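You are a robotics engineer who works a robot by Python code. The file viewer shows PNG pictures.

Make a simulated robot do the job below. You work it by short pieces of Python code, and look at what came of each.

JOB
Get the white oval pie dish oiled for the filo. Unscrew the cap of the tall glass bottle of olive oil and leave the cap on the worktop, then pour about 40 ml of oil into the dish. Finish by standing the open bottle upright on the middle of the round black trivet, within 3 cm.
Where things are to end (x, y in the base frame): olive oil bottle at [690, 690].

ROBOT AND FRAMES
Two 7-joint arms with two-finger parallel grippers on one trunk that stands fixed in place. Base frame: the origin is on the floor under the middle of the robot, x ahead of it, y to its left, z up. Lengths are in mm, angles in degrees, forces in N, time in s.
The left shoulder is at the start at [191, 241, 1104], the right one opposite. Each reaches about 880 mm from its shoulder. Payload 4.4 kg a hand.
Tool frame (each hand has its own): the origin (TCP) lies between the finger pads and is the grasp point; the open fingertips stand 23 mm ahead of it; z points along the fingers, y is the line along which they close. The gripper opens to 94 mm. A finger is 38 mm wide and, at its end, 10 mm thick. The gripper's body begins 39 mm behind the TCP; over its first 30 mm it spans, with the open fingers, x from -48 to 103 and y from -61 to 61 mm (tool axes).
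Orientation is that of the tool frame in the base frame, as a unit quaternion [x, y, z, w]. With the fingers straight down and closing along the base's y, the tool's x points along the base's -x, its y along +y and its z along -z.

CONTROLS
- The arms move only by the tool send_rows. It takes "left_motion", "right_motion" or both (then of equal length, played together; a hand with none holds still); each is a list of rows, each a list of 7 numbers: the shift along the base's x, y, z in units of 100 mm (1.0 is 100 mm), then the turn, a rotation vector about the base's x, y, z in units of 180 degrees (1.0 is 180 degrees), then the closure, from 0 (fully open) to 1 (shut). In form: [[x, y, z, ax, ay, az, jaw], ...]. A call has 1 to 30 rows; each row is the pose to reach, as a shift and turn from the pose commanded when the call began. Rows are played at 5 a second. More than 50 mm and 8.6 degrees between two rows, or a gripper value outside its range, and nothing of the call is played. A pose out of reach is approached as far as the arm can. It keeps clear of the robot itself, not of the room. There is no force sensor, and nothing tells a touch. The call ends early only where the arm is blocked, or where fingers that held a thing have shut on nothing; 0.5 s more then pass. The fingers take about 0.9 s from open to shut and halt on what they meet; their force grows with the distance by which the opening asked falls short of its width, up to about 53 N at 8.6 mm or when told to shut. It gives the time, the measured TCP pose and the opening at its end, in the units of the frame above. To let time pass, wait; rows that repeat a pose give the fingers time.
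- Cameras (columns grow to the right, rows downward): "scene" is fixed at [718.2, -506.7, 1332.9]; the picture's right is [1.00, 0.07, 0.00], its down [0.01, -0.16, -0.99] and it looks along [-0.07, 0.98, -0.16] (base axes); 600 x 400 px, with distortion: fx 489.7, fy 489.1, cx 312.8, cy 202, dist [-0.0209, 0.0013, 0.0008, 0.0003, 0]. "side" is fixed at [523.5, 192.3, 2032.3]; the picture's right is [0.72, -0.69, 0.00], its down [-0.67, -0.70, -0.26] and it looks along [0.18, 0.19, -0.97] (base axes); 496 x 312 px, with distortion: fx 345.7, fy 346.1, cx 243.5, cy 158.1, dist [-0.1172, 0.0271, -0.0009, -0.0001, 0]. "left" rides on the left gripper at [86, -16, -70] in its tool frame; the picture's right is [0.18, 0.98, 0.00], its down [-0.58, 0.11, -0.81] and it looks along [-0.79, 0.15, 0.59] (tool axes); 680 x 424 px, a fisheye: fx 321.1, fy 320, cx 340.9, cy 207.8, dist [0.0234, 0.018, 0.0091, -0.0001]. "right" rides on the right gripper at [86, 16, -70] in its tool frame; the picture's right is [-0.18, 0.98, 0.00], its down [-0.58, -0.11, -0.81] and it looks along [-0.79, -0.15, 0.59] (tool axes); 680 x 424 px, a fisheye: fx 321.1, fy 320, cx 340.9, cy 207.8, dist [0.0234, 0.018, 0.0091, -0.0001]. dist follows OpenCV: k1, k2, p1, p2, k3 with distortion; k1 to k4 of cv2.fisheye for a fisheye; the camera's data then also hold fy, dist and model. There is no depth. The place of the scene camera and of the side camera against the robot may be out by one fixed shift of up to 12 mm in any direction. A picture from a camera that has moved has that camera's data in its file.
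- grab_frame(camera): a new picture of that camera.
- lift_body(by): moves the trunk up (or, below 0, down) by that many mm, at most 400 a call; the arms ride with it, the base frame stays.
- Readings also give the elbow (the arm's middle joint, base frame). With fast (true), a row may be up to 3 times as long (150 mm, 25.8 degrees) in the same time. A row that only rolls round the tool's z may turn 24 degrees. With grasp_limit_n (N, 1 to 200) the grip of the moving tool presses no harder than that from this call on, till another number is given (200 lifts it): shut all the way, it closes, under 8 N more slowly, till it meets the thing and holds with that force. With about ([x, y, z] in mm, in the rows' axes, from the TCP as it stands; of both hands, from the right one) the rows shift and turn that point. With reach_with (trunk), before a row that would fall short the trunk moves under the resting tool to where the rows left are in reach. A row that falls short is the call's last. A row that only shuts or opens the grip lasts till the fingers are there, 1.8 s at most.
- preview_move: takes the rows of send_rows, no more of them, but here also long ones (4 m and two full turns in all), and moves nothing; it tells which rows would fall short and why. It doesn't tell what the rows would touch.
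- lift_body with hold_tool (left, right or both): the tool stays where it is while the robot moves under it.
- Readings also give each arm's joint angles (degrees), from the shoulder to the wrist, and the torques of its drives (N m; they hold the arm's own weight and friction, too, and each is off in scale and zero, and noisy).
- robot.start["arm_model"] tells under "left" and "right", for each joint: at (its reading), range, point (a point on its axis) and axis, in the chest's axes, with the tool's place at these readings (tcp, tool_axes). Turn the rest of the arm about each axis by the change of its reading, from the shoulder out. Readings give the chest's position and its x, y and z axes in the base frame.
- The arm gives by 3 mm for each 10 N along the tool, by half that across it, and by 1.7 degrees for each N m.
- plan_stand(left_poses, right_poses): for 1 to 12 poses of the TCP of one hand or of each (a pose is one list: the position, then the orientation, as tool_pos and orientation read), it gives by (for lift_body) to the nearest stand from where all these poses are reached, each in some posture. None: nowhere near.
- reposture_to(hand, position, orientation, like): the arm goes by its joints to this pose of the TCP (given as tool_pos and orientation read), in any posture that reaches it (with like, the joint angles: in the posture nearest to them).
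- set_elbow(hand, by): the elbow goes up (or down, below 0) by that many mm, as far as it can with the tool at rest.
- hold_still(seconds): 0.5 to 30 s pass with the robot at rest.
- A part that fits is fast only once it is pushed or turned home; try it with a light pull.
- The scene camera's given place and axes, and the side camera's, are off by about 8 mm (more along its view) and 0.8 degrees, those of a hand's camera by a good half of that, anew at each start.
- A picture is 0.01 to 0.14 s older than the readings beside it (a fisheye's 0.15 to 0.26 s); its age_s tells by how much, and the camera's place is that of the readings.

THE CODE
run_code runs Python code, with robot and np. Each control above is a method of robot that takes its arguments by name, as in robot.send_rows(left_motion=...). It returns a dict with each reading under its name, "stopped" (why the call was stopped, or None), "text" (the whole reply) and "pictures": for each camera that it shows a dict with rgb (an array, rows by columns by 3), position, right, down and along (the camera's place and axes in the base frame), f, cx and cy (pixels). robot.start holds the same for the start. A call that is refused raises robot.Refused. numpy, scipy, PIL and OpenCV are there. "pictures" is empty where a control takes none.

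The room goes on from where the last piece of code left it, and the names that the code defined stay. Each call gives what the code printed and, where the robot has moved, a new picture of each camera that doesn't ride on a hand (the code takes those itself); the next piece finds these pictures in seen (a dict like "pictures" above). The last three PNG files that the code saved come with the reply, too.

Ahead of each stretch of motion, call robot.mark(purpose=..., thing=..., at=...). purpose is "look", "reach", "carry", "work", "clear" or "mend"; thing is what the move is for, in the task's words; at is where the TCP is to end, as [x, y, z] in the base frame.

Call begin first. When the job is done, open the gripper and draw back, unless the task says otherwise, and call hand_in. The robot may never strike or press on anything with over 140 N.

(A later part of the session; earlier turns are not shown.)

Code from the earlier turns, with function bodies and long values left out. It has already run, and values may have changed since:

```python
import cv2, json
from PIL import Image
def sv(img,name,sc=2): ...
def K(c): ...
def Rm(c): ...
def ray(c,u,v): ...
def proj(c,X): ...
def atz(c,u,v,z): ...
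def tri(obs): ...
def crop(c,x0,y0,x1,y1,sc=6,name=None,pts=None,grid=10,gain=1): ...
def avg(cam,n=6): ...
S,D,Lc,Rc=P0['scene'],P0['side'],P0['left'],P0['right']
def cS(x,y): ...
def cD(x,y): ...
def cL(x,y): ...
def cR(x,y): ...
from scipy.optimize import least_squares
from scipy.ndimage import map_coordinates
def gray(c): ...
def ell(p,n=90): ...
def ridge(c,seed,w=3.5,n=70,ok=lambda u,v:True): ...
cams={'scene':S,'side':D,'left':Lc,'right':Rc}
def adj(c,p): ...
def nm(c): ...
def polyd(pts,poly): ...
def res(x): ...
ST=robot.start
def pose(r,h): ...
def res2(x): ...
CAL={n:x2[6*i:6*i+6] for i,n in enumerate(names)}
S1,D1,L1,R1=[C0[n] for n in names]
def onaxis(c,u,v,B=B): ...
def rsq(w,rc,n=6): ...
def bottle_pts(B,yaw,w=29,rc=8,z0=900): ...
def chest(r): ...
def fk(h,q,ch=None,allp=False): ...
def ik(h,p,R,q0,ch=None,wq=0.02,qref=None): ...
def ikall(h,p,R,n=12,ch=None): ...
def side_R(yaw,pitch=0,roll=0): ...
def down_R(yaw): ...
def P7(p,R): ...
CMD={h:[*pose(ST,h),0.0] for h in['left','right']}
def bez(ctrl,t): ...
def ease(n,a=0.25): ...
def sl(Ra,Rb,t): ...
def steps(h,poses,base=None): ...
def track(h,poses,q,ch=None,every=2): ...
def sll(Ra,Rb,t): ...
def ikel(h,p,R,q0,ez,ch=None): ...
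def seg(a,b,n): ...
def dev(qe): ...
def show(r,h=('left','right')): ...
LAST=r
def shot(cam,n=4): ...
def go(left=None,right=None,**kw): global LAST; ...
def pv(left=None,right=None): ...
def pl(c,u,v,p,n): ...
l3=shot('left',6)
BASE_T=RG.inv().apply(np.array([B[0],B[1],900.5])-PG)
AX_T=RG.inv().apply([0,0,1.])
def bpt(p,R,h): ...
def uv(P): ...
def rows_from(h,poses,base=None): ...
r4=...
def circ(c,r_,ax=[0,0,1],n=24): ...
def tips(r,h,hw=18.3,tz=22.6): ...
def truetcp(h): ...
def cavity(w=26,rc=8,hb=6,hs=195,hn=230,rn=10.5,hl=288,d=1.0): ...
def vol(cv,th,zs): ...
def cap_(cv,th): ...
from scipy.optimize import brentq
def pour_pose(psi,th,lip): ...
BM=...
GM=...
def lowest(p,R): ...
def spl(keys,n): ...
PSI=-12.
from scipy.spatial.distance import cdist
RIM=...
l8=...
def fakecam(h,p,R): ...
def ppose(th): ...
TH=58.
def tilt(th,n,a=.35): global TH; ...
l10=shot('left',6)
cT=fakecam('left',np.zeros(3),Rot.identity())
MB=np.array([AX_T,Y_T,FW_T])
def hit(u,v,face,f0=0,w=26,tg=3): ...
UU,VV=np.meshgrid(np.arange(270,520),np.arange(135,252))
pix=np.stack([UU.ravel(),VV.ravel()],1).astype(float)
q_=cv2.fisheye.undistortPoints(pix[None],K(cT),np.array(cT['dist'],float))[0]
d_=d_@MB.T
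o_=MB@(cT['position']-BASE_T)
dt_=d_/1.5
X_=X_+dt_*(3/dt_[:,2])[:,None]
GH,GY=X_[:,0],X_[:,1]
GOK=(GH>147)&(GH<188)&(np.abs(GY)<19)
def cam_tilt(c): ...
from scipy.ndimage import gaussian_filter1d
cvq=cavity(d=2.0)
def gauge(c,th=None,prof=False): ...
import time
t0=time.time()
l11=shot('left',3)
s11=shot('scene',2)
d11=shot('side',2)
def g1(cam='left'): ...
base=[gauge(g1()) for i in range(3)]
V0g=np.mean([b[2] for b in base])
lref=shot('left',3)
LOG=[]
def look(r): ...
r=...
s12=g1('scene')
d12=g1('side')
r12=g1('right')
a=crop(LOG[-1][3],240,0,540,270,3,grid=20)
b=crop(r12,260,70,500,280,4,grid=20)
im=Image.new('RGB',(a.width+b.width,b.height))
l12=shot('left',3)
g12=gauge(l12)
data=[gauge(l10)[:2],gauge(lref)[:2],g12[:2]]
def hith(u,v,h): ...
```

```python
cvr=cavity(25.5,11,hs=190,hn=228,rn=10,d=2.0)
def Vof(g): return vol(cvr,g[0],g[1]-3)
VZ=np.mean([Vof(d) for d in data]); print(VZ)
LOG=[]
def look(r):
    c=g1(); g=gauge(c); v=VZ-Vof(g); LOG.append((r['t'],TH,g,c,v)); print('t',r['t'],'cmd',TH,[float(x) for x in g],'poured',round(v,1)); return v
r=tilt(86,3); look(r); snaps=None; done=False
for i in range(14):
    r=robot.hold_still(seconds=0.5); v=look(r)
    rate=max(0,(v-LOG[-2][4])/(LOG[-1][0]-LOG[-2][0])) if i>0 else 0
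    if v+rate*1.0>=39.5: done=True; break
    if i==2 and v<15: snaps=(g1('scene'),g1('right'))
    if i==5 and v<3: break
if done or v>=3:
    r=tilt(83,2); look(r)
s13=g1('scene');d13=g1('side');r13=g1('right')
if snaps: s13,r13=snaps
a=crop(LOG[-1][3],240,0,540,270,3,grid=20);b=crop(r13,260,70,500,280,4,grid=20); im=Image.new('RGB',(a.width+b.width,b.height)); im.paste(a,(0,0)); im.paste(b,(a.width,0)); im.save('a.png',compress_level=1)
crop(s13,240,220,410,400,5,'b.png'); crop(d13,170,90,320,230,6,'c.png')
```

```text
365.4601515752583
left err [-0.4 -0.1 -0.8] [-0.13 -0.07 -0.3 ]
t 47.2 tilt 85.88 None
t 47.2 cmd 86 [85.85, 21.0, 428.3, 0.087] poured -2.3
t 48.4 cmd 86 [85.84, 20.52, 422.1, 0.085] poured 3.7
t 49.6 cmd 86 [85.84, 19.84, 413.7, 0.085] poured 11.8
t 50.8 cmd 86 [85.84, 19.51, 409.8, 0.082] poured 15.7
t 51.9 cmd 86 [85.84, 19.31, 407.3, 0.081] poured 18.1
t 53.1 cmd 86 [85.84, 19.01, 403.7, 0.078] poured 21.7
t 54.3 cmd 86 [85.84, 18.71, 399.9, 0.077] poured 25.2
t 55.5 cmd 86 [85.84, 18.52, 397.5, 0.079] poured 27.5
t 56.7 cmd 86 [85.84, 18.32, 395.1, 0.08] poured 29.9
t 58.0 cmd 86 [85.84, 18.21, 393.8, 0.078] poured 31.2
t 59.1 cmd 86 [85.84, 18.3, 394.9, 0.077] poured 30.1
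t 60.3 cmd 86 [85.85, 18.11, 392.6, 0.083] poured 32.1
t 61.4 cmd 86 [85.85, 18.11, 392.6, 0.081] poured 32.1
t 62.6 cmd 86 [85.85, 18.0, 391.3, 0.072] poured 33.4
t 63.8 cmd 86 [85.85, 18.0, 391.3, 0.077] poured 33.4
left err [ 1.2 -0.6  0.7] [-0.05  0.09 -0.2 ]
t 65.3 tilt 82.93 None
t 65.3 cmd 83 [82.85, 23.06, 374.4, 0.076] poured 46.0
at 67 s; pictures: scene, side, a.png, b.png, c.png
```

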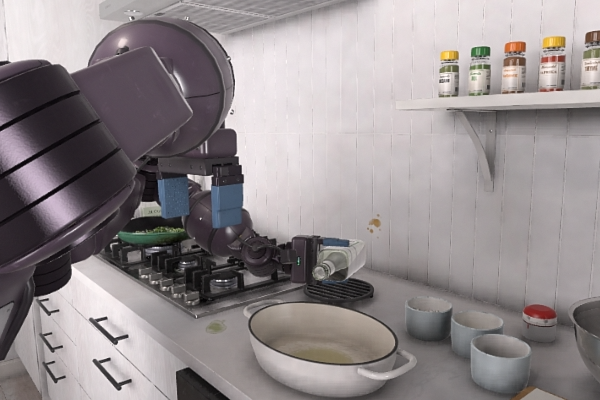

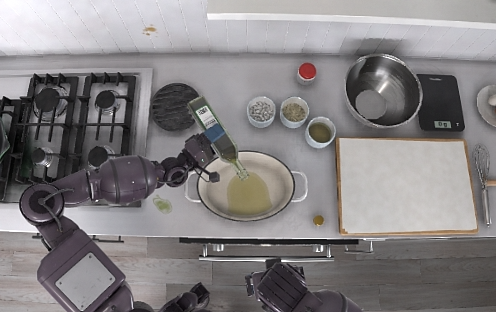

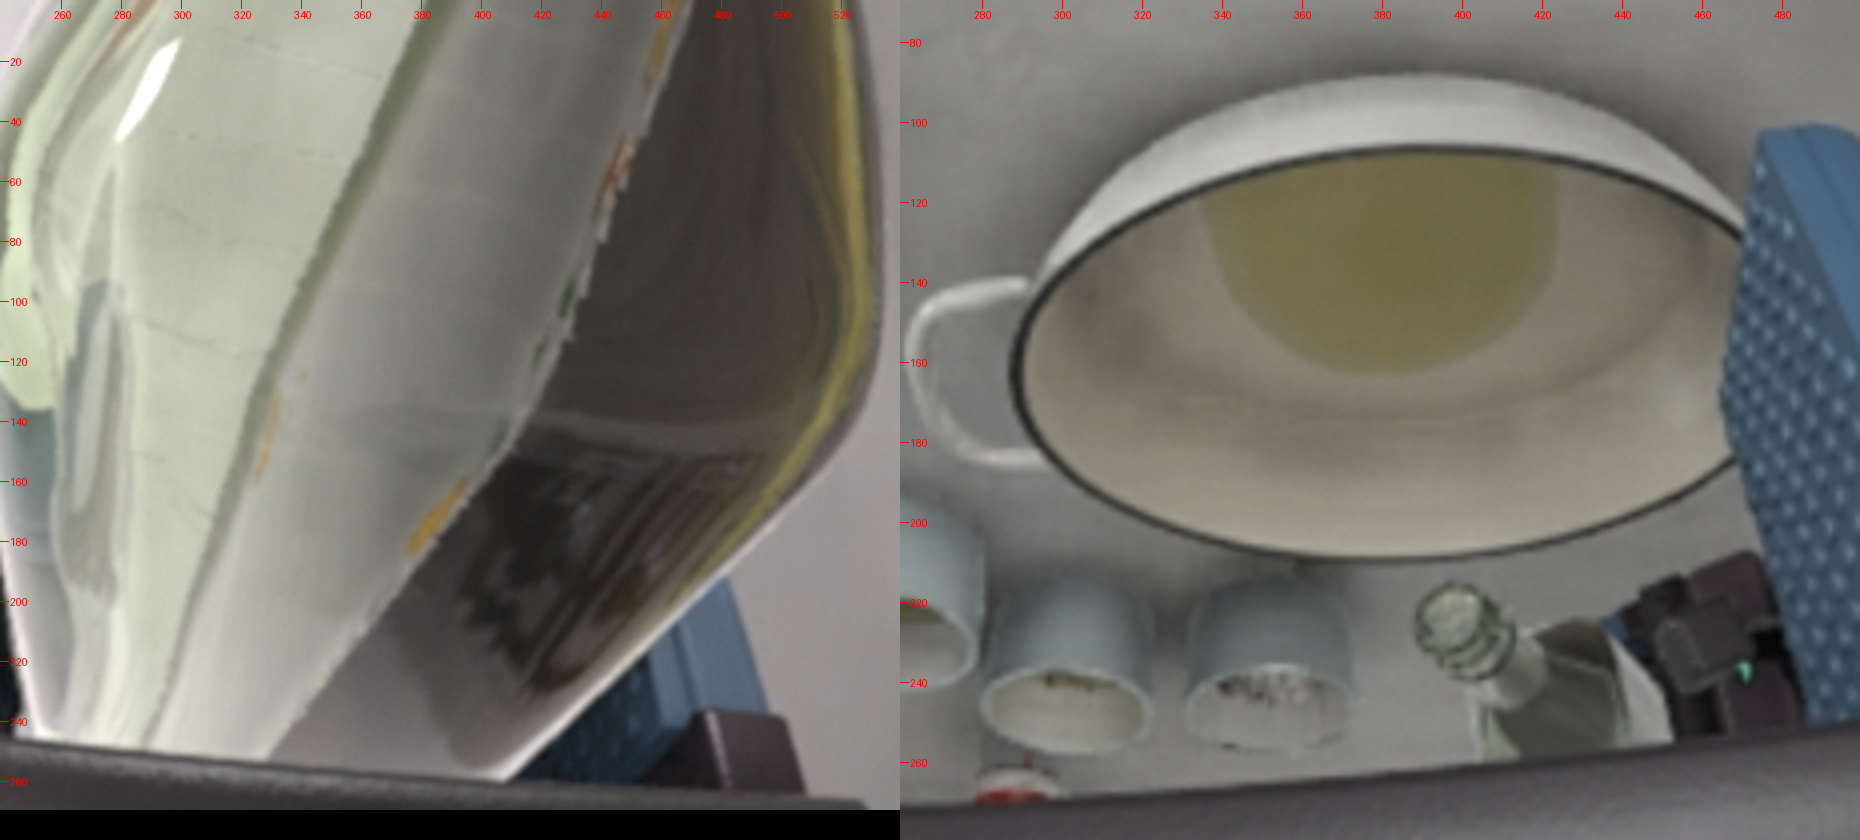

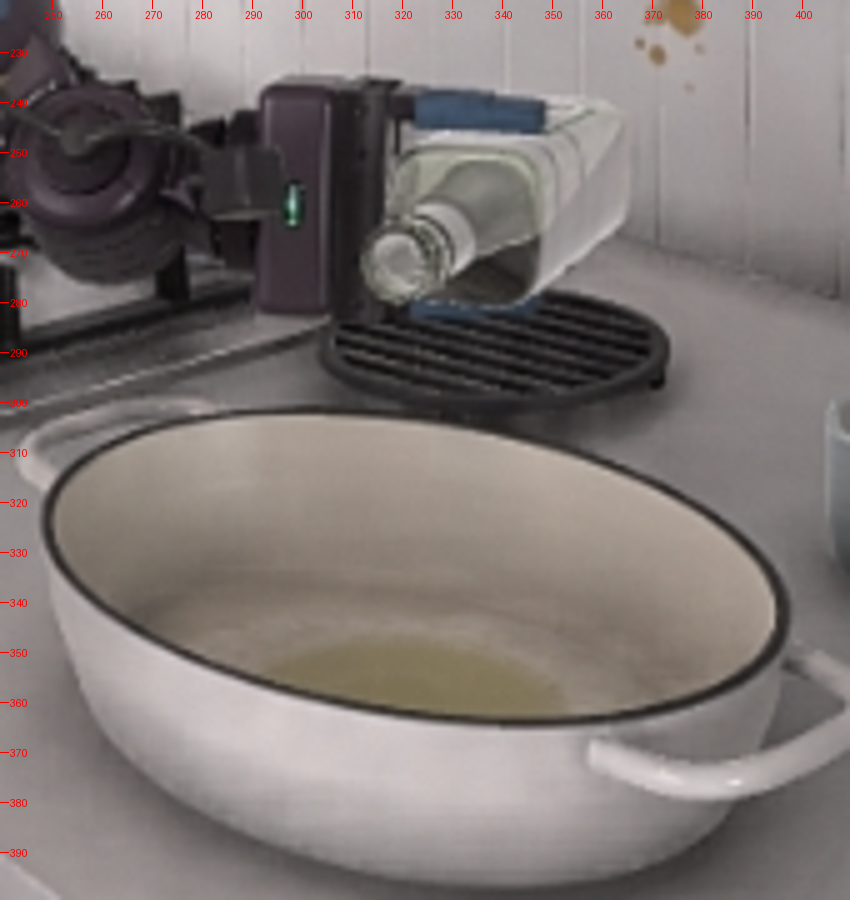

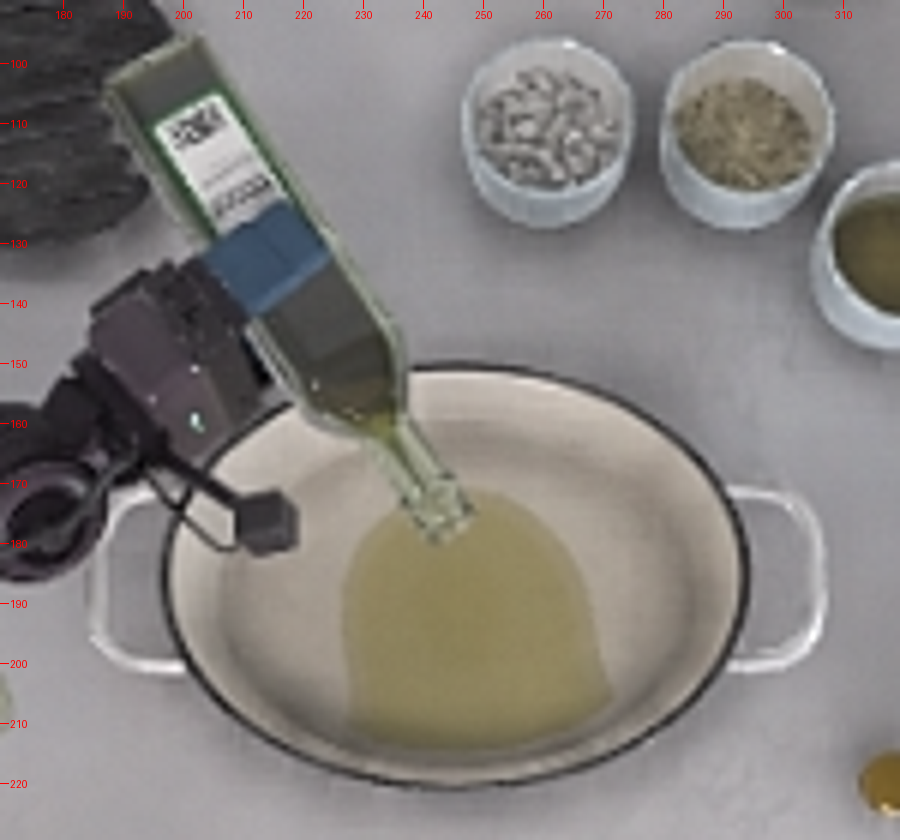

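```python
for i in range(3):
    c=g1(); g=gauge(c); print(g,VZ-Vof(g))
l13=shot('left',3); d13=shot('side',4)
def pool(d):
    im=d['rgb'].astype(float); m=(im[...,2]/(im[...,0]+1)<0.80)&(im.mean(2)>80); M=np.zeros_like(m); M[163:220,205:288]=True; m&=M
    a=np.linalg.norm(np.cross(atz(d,249,194,905)-atz(d,248,194,905),atz(d,248,195,905)-atz(d,248,194,905))); return m.sum()*a
print(pool(d13))
a=crop(l12,270,60,470,260,4,grid=20);b=crop(l13,270,60,470,260,4,grid=20); im=Image.new('RGB',(a.width+b.width,b.height)); im.paste(a,(0,0)); im.paste(b,(a.width,0)); im.save('a.png')
def edges(c):
    g=gray(c); th=np.radians(cam_tilt(c)); out=[]
    for v in(40,60,80,100):
        row=gaussian_filter1d(g[v-1:v+2].mean(0),1); dd=np.diff(row); i=310+dd[310:385].argmin(); j=np.arange(i-2,i+3); u=((j+.5)*dd[j]).sum()/dd[j].sum()
        X=hit(u,v,'far'); out.append(X[0]*np.cos(th)-X[1]*np.sin(th))
    return np.round(out,2),round(vol(cvr,cam_tilt(c),np.mean(out)-4),1)
for c in(l10,lref,l12,LOG[-2][3],l13): print(edges(c))
```

```text
(np.float64(82.86), np.float64(24.06), np.float64(386.5), np.float64(0.078)) 34.870145821472136
(np.float64(82.86), np.float64(24.06), np.float64(386.5), np.float64(0.078)) 34.870145821472136
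(np.float64(82.86), np.float64(24.06), np.float64(386.5), np.float64(0.078)) 34.870145821472136
15809.482348741145
(array([40.12, 39.94, 40.33, 40.51]), np.float64(371.1))
(array([31.69, 32.09, 32.36, 32.53]), np.float64(370.2))
(array([26.18, 26.14, 26.48, 26.54]), np.float64(362.2))
(array([18.38, 18.46, 15.73, 18.55]), np.float64(317.5))
(array([25.09, 25.07, 25.02, 25.39]), np.float64(331.2))
at 67 s; pictures: a.png
```

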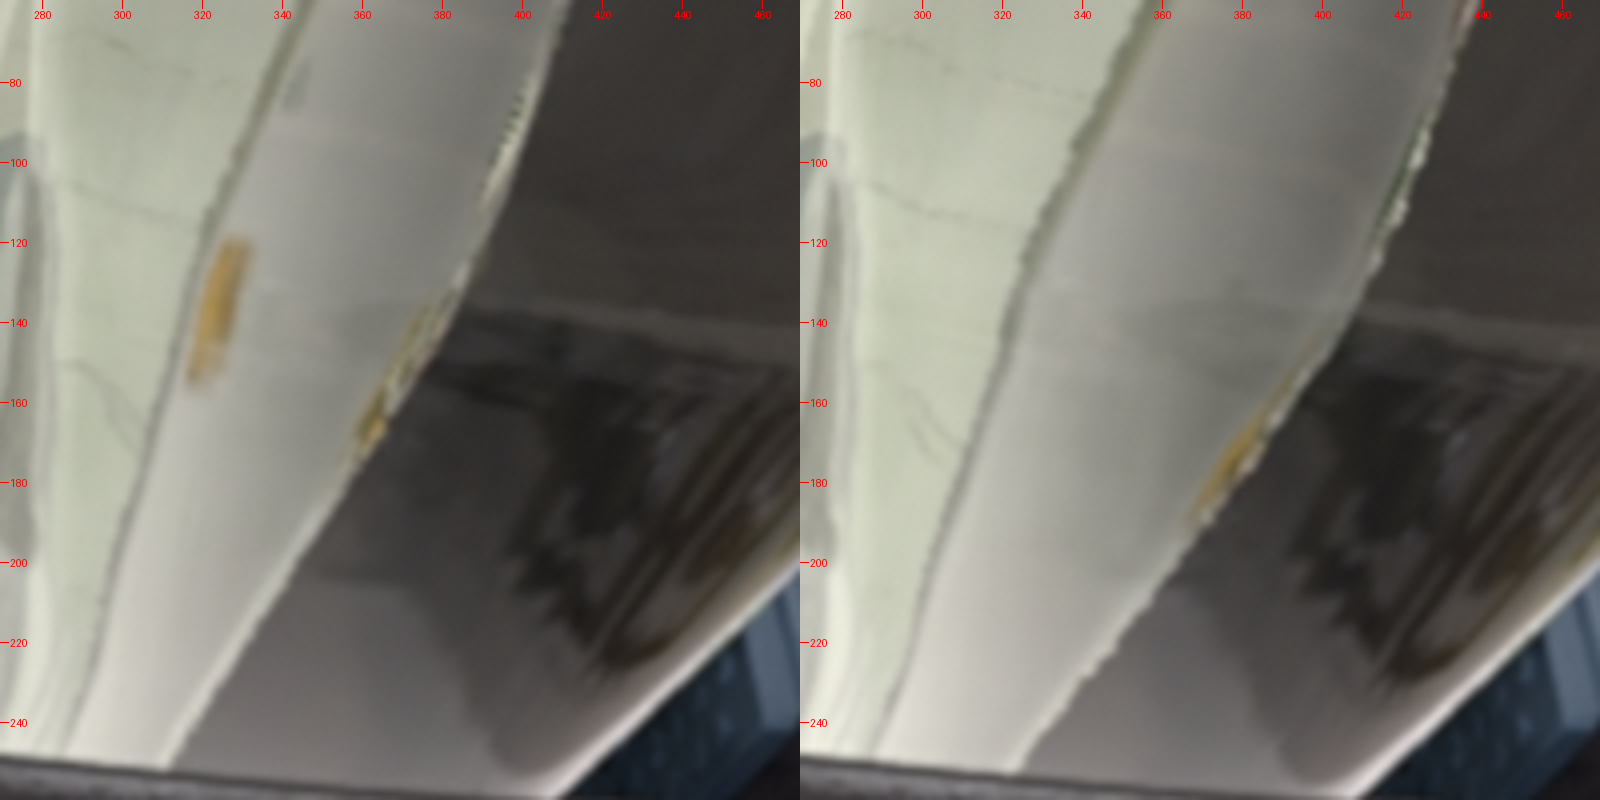

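```python
LOG1=LOG; LOG=[]
r=tilt(86.45,4); look(r)
for i in range(6):
    r=robot.hold_still(seconds=0.5); v=look(r)
    rate=max(0.8,(v-LOG[-2][4])/(LOG[-1][0]-LOG[-2][0])) if i>0 else 1.5
    if v+rate*1.0>=39.7: break
r=tilt(78,5,.2); R14=r
time.sleep(1.0)
l14=shot('left',3); g=gauge(g1()); print(g,VZ-Vof(g)); print(edges(l14))
d14=shot('side',3); print(pool(d14))
crop(d14,170,90,320,230,6,'c.png')
```

```text
left err [ 1.6 -0.4  0.7] [-0.23  0.02 -0.19]
t 68.0 tilt 86.22 None
t 68.0 cmd 86.45 [86.13, 16.86, 385.0, 0.077] poured 39.7
t 69.2 cmd 86.45 [86.13, 16.78, 383.9, 0.078] poured 40.7
left err [-0.4 -1.   0.3] [ 0.1  -0.04 -0.15]
t 71.3 tilt 78.11 None
(np.float64(77.82), np.float64(33.29), np.float64(375.0), np.float64(0.085)) 39.77228915562415
(array([35.07, 34.73, 35.27, 35.79]), np.float64(334.2))
16748.76401031522
at 72 s; pictures: scene, side, c.png
```

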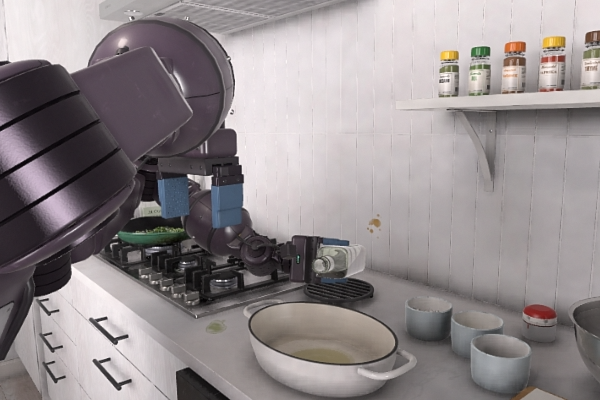

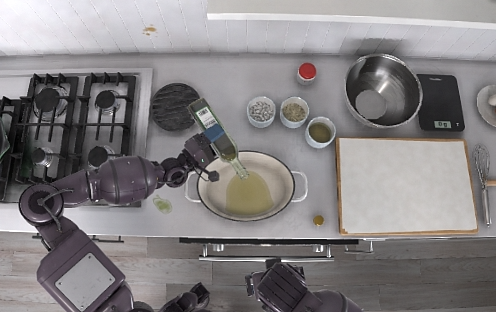

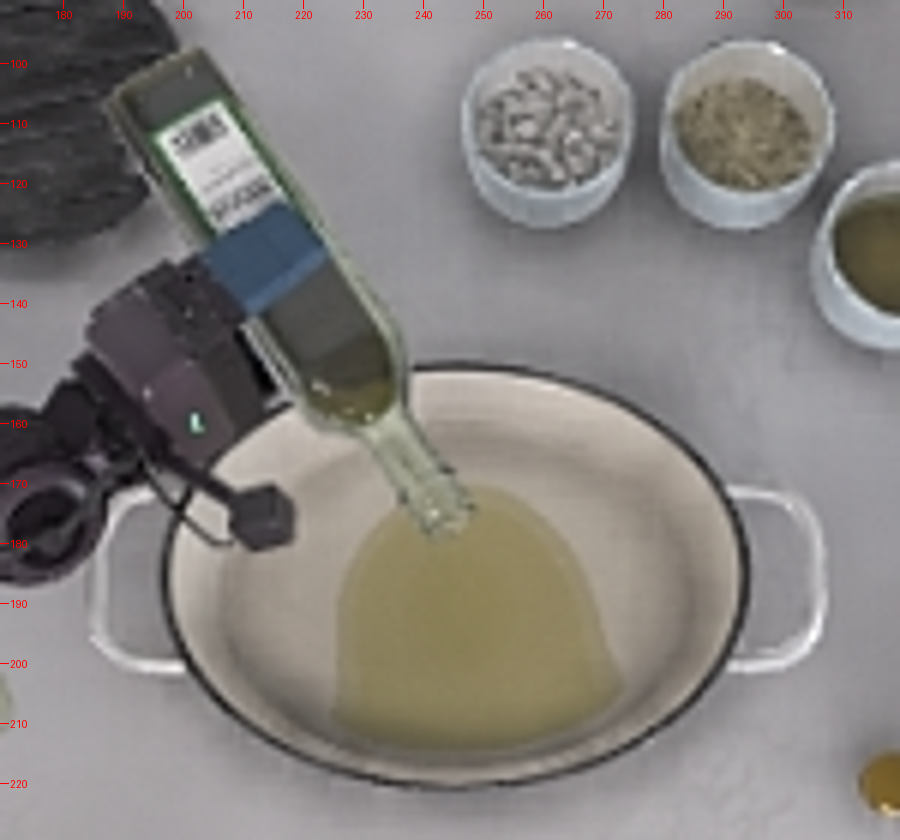

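```python
l14=shot('left',3); g=gauge(l14); print(g,VZ-Vof(g),edges(l14),pool(shot('side',4)))
def rimpts(c,ok,r0=83,z=913):
    g=np.log(gray(c)+10); out=[]
    for a in np.arange(0,360,6):
        e=np.array([np.cos(np.radians(a)),np.sin(np.radians(a)),0]); rr=np.arange(r0-9,r0+12,.3)
        q=proj(c,np.array([688,690,z])+np.outer(rr,e))
        if q.min()<2 or q[:,0].max()>g.shape[1]-3 or q[:,1].max()>g.shape[0]-3 or not ok(*q[30]): continue
        val=map_coordinates(g,[q[:,1],q[:,0]],order=3); dd=gaussian_filter1d(np.diff(val),2); i=dd.argmax()
        if 2<i<len(dd)-3: out.append((q[i]+q[i+1])/2)
    return np.array(out)
V_=[(S1,lambda u,v:v<298),(D1,lambda u,v:u>154),(L1,lambda u,v:not(u>448 and v>128)),(r4,lambda u,v:v<240),(l8,lambda u,v:v<380 and u>15),(R1,lambda u,v:u<675 and v>15)]
PT=[rimpts(c,ok) for c,ok in V_]; print([len(p) for p in PT])
def f(x):
    out=[]
    for (c,_),p in zip(V_,PT):
        q=np.vstack([proj(c,circ([x[0],x[1],z],x[3],n=90)) for z in(x[2],x[2]-x[4])]); h=q[cv2.convexHull(q.astype(np.float32),returnPoints=False)[:,0]]; out+=list(polyd(p,h))
    return np.array(out)
so=least_squares(f,[688,690,915,83,6],loss='soft_l1',diff_step=1e-4); print(so.x,np.abs(so.fun).mean()); TRV=so.x
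crop(S1,295,268,385,310,14,'a.png',pts=proj(S1,circ(TRV[:3],TRV[3],n=40)),gain=1.5)
crop(r4,285,200,375,265,12,'b.png',pts=proj(r4,circ(TRV[:3],TRV[3],n=40)),gain=1.5)
crop(l8,0,270,130,424,6,'c.png',pts=proj(l8,circ(TRV[:3],TRV[3],n=40)),gain=1.8)
```

```text
(np.float64(77.82), np.float64(33.29), np.float64(375.0), np.float64(0.085)) 39.77228915562415 (array([35.07, 34.73, 35.27, 35.78]), np.float64(334.1)) 16706.54910417706
[38, 51, 41, 34, 15, 23]
[688.61 692.92 911.52  89.1    1.56] 0.9658462244653814
at 72 s; pictures: a.png, b.png, c.png
```

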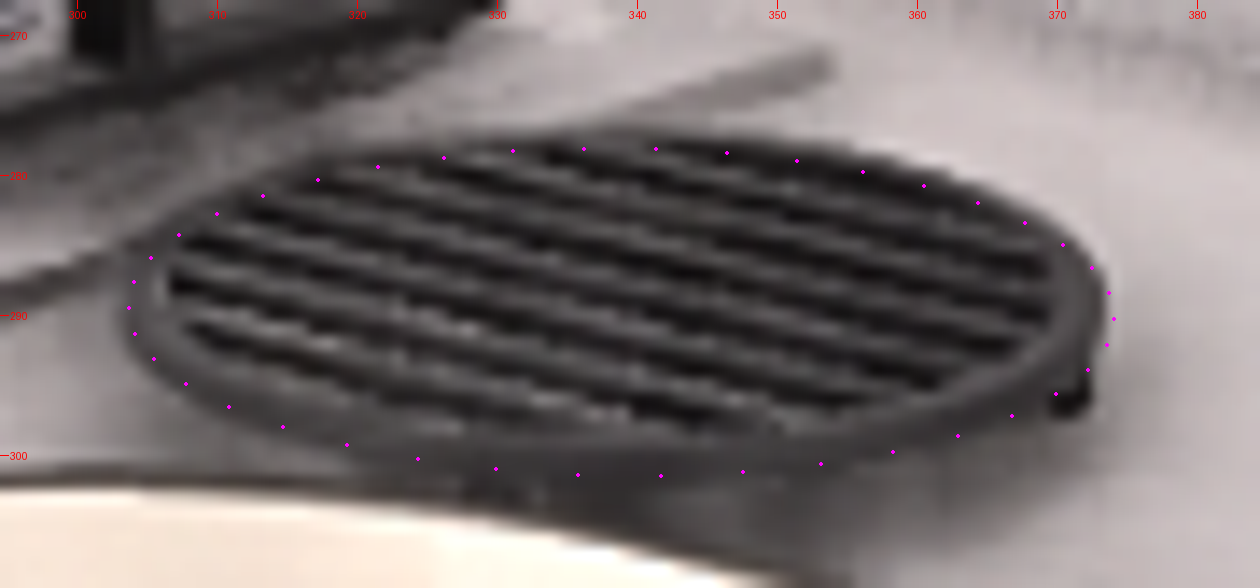

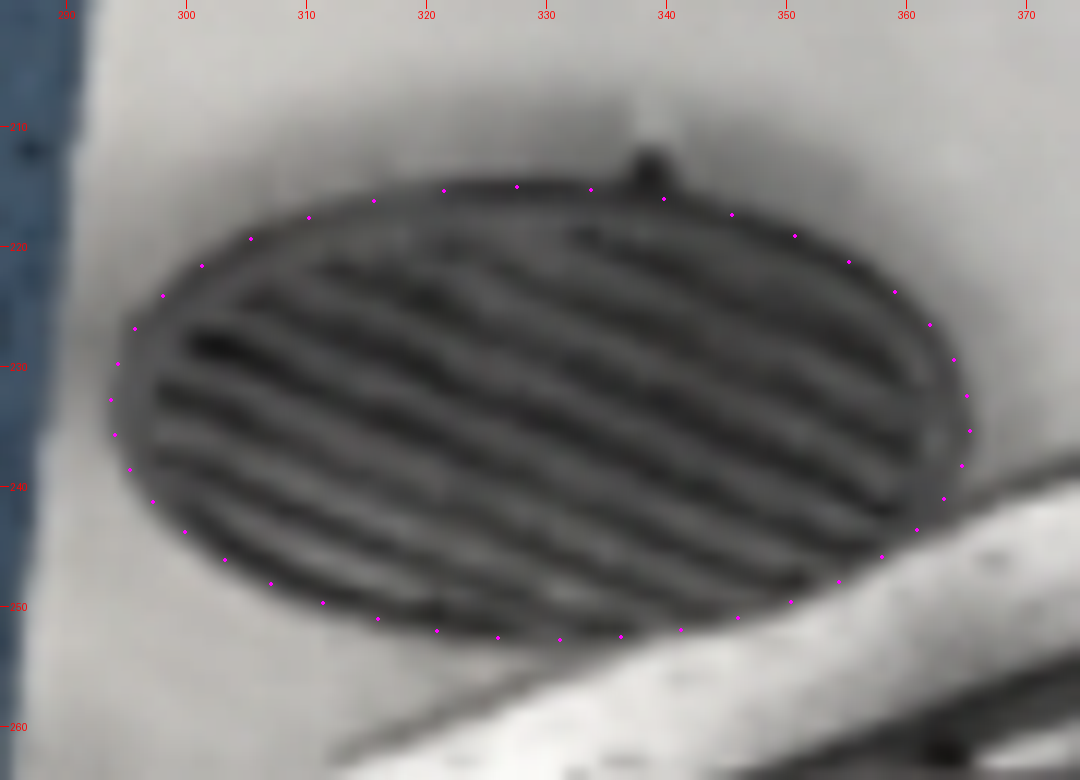

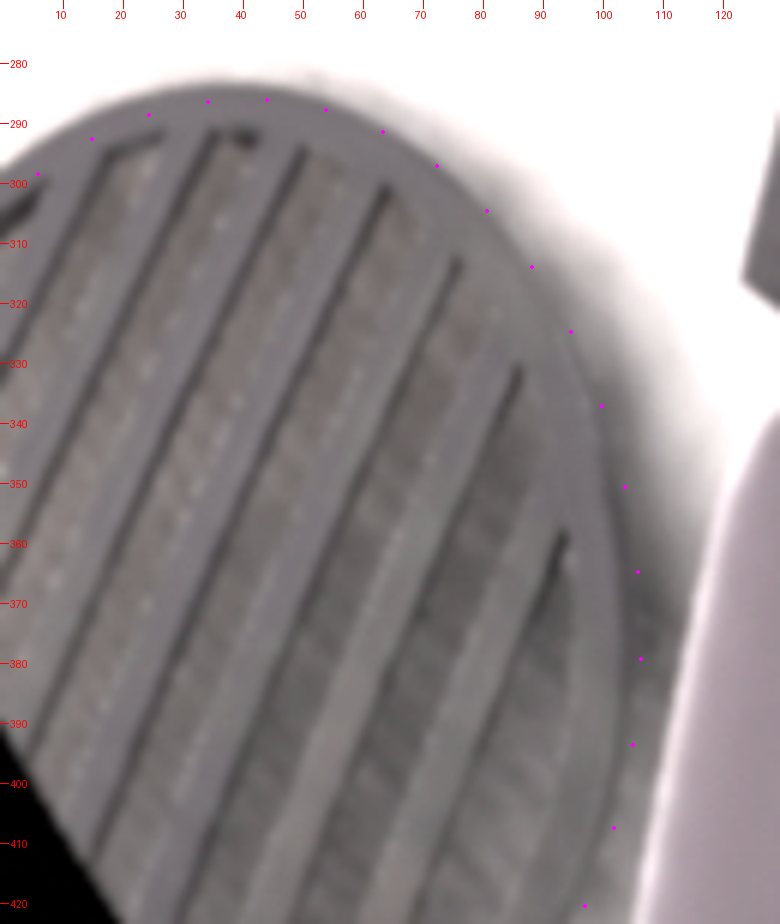

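```python
RT=side_R(15,8); BT=np.array([688.5,691.5,916.]); PTV=BT-RT.apply(BASE_T); print(PTV)
P60,_=ppose(60)
kl=[(0,[*CMD['left'][0],PSI,78]),(5,[*(P60+[0,5,6]),PSI,60]),(12,[686,570,1092,2,22]),(19,[PTV[0],PTV[1]-4,1082,14.5,0]),(23,[*(PTV+[0,0,10]),15,0]),(27,[*PTV,15,0])]
ppl=[(v[:3],side_R(v[3],8,v[4]),1.) for v in spl(kl,27)]
print(steps('left',ppl),[int(cdist(a[0]+a[1].apply(np.vstack([BM,GM])),RIM).min()) for a in ppl],[int(lowest(a[0],a[1])[0]) for a in ppl])
track('left',ppl,np.array(LAST['left_joint angles']),every=6)
t_=pv(ppl); print(t_)
if t_.startswith('every'):
    robot.mark(purpose='carry',thing='olive oil bottle',at=[float(v) for v in PTV])
    r=go(ppl); show(r,['left']); R15=r
    time.sleep(.5)
    l15=shot('left',4); s15=shot('scene',8); d15=shot('side')
    crop(l15,230,50,490,270,5,'a.png',gain=1.5); crop(s15,280,160,390,310,8,'b.png',pts=proj(s15,[BT]),gain=1.3); crop(d15,110,50,230,160,8,'c.png')
```

```text
[ 683.67  690.21 1050.5 ]
(np.float64(21.5), np.float64(6.6)) [33, 31, 30, 33, 34, 38, 45, 55, 67, 78, 89, 98, 107, 118, 130, 143, 154, 161, 164, 163, 160, 157, 155, 153, 152, 151, 150] [991, 987, 981, 976, 971, 967, 963, 960, 958, 957, 957, 956, 954, 953, 952, 951, 951, 949, 948, 943, 937, 931, 926, 923, 919, 917, 916]
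0 [ 688.  470. 1052.] [ 105.  113. -100.  120.  -40.  -34. -117.] 0.0 el [ 239.  598. 1212.] wr [ 527.  482. 1057.]
6 [ 686.  477. 1074.] [108. 116. -99. 121. -29. -27. -99.] 0.0 el [ 222.  598. 1217.] wr [ 525.  488. 1088.]
12 [ 686.  588. 1092.] [ 113.  120. -102.  110.  -20.  -20.  -73.] 0.0 el [ 196.  599. 1216.] wr [ 526.  570. 1113.]
18 [ 684.  686. 1082.] [ 121.  120. -113.   97.  -26.  -16.  -48.] 0.0 el [ 199.  602. 1206.] wr [ 528.  646. 1105.]
24 [ 684.  690. 1054.] [ 124.  118. -120.   96.  -36.  -19.  -38.] 0.0 el [ 209.  602. 1202.] wr [ 529.  649. 1076.]
26 [ 684.  690. 1050.] [ 124.  118. -121.   95.  -37.  -19.  -36.] 0.0 el [ 210.  602. 1202.] wr [ 529.  649. 1073.]
every row is in reach
left err [-1.3 -1.4  3.9] [0.15 0.12 0.21]
t 77.6 stopped None
left [682.4, 688.8, 1054.4] [0.749, 0.099, 0.65, -0.088] open 61.2 q [123.0, 118.2, -119.0, 95.8, -35.0, -18.7, -38.9] el [208.0, 599.4, 1203.7] tq [6.29, -0.77, 7.27, -1.25, 0.15, -0.56, -0.06]
chest [149.2, -0.3, 1113.4] [("left joints allow a turn about the tool's z of", [140.0, -240.0])]
at 78 s; pictures: scene, side, a.png, b.png, c.png
```

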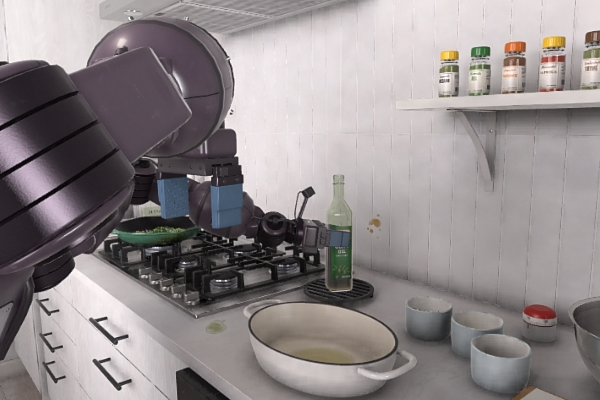

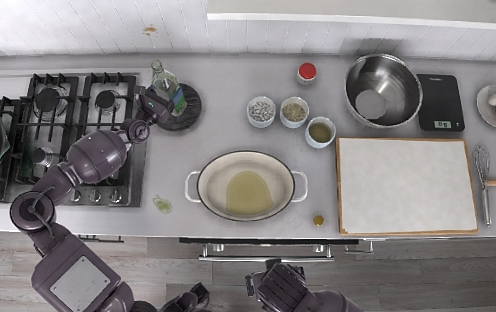

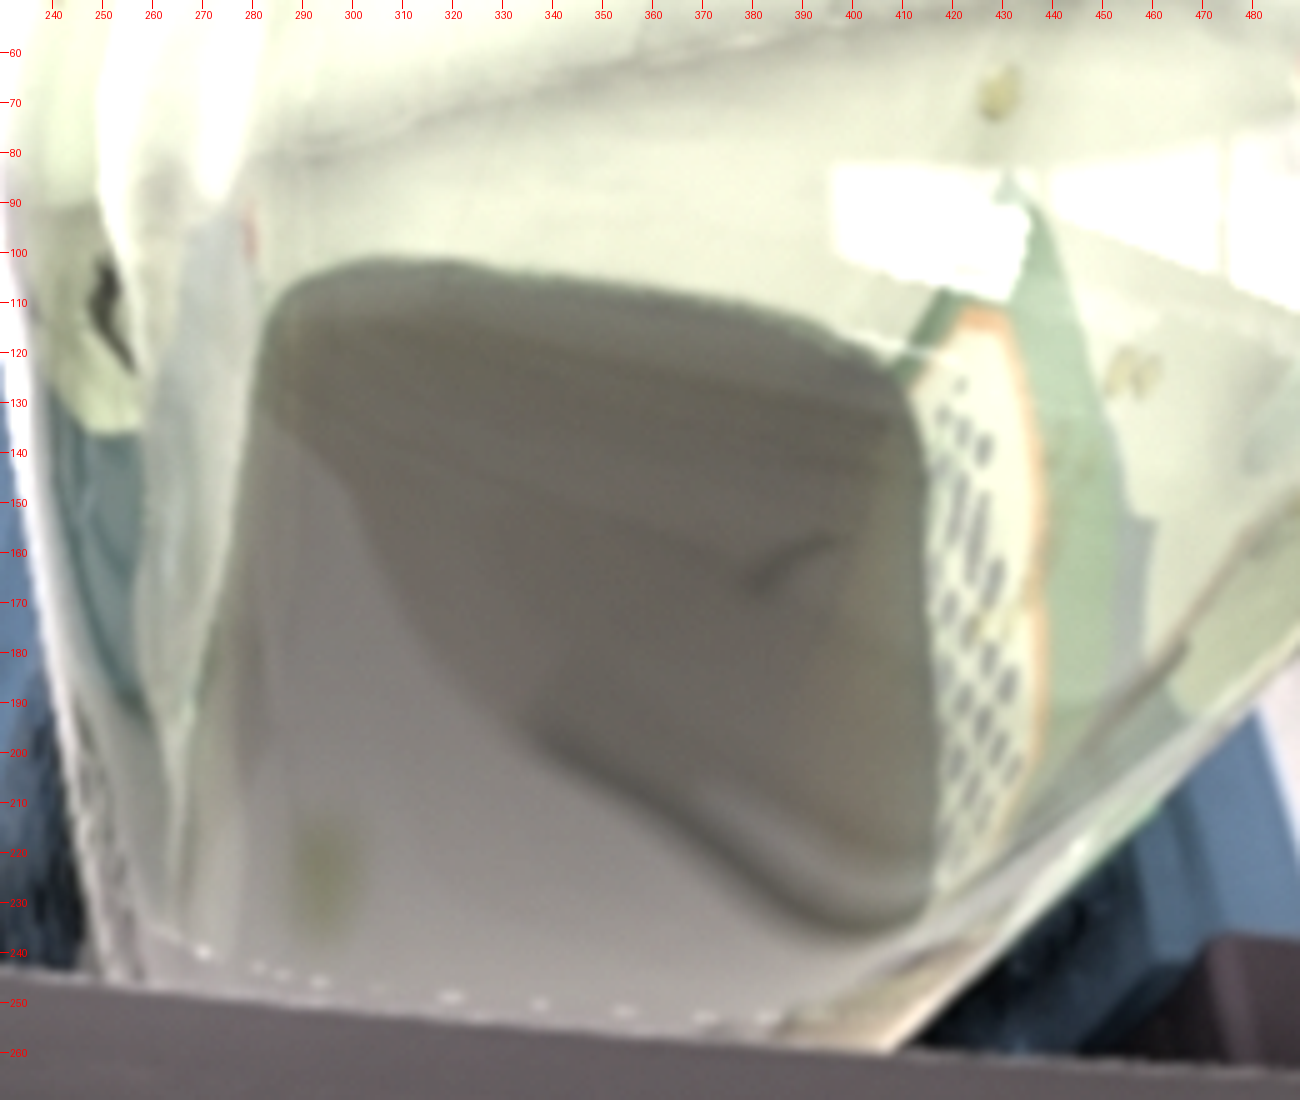

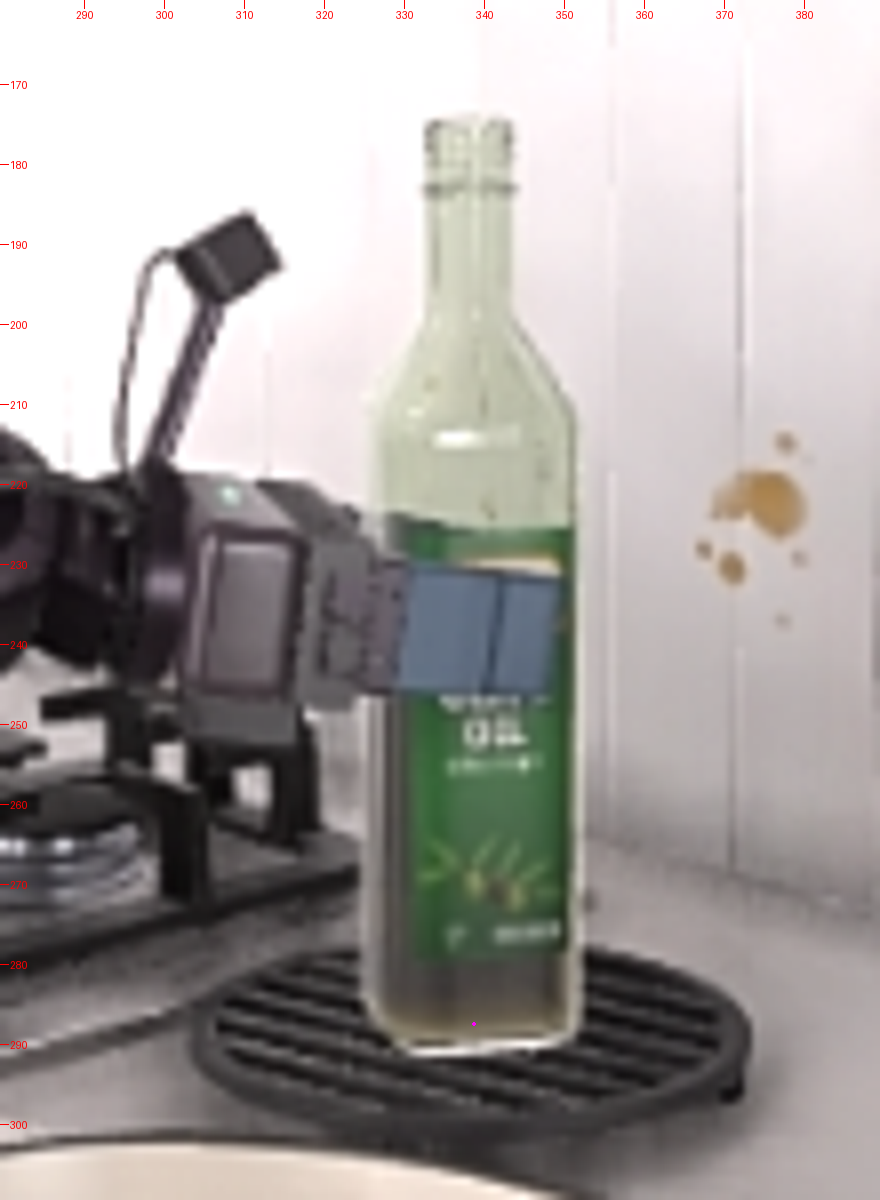

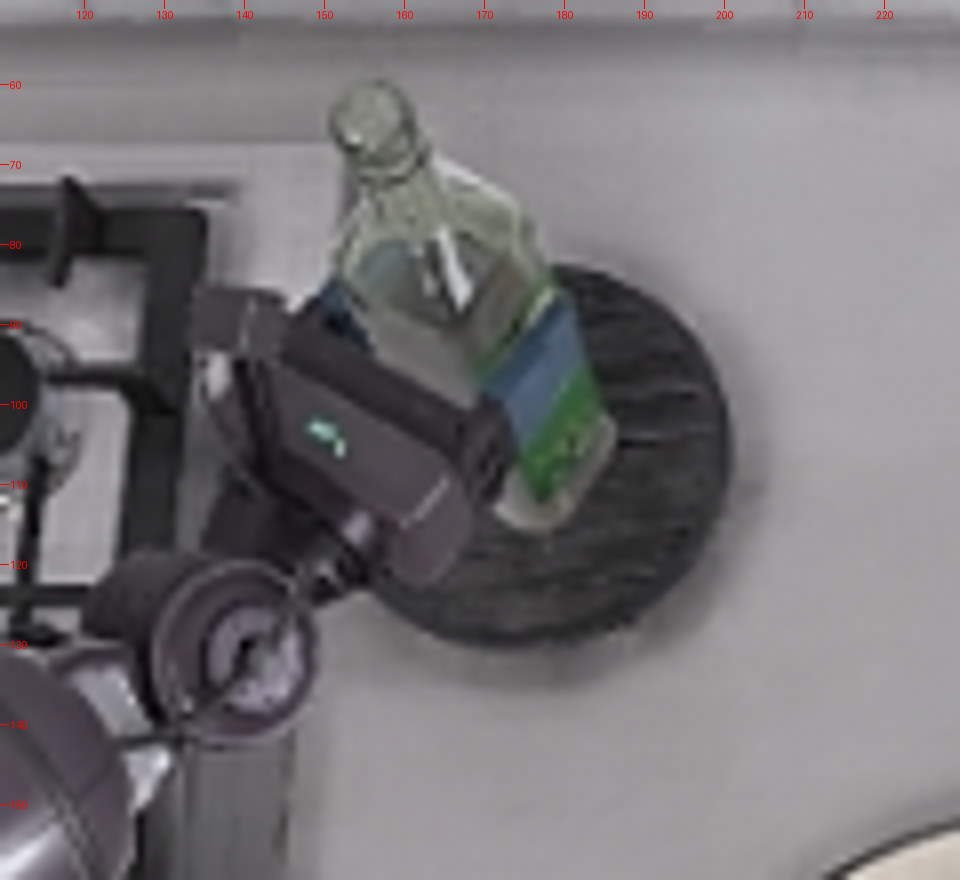

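```python
for f_,a,b in[('near',[(322,223.5),(336,225),(357,227)],[(319,249),(338,250.3),(355,251.8)]),('far',[(310,70.6),(350,74.7),(380,80.3)],[(310,100.7),(350,105.3),(380,110)])]:
    h0=np.mean([hit(u,v,f_)[0] for u,v in a]);h1=np.mean([hit(u,v,f_)[0] for u,v in b]); print(f_,round(h0,1),round(h1,1),'drop',round(h0-h1,1),'ml',((h0-h1)*np.array([2.45,2.65])).round(1))
print(tri([(s15,338.3,174.8),(d15,156,63.8)]))
```

```text
near 160.4 143.7 drop 16.7 ml [40.9 44.3]
far 163.9 150.3 drop 13.6 ml [33.3 36. ]
(array([ 687.25,  688.71, 1203.53]), [0.3, 0.3])
at 78 s; pictures: none, as the robot has not moved
```

```python
f2=np.array([np.cos(np.radians(15)),np.sin(np.radians(15)),0]); P1=PTV+[0,0,2]; PE=P1-150*f2+[0,0,70]
ppl=[(P1,RT,.3),(P1,RT,0.)]+[(bez([P1,P1-90*f2+[0,0,10],PE],t),RT,0.) for t in ease(9,.3)]
t_=pv(ppl); print(t_,steps('left',ppl))
if t_.startswith('every'):
    robot.mark(purpose='clear',thing='olive oil bottle',at=[float(v) for v in PE])
    r=go(ppl); show(r)
    time.sleep(1)
    s16=shot('scene',6); d16=shot('side',6); l16=shot('left')
    sv(s16['rgb'],'a.png',2.5); sv(d16['rgb'],'b.png',3)
    df=np.abs(d16['rgb'].astype(float)-D['rgb']).mean(2); sv(np.vstack([np.dstack([np.clip(df*4,0,255)]*3),cv2.resize(l16['rgb'],(496,309))]),'c.png',2)
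```

```text
every row is in reach (np.float64(25.1), np.float64(0.0))
left err [ 1.6 -1.  -0.4] [0.15 0.12 0.21]
t 81.3 stopped None
left [540.4, 650.4, 1122.1] [0.749, 0.099, 0.65, -0.088] open 93.4 q [107.7, 143.1, -98.1, 119.7, -17.5, -14.4, -57.2] el [51.4, 561.4, 1231.9] tq [-1.25, 3.25, 8.82, -1.71, 0.1, -0.8, -0.06]
right [524.6, 93.7, 1229.6] [-0.459, 0.888, 0.0, 0.0] open 93.8 q [141.7, 37.0, -65.8, 95.3, -61.5, 102.3, -139.2] el [529.2, -242.1, 1301.1] tq [22.24, 5.39, 7.42, -4.79, 0.15, 0.04, 0.36]
chest [150.7, -0.2, 1110.8] [("left joints allow a turn about the tool's z of", [180.0, -290.0])]
at 81 s; pictures: scene, side, a.png, b.png, c.png
```

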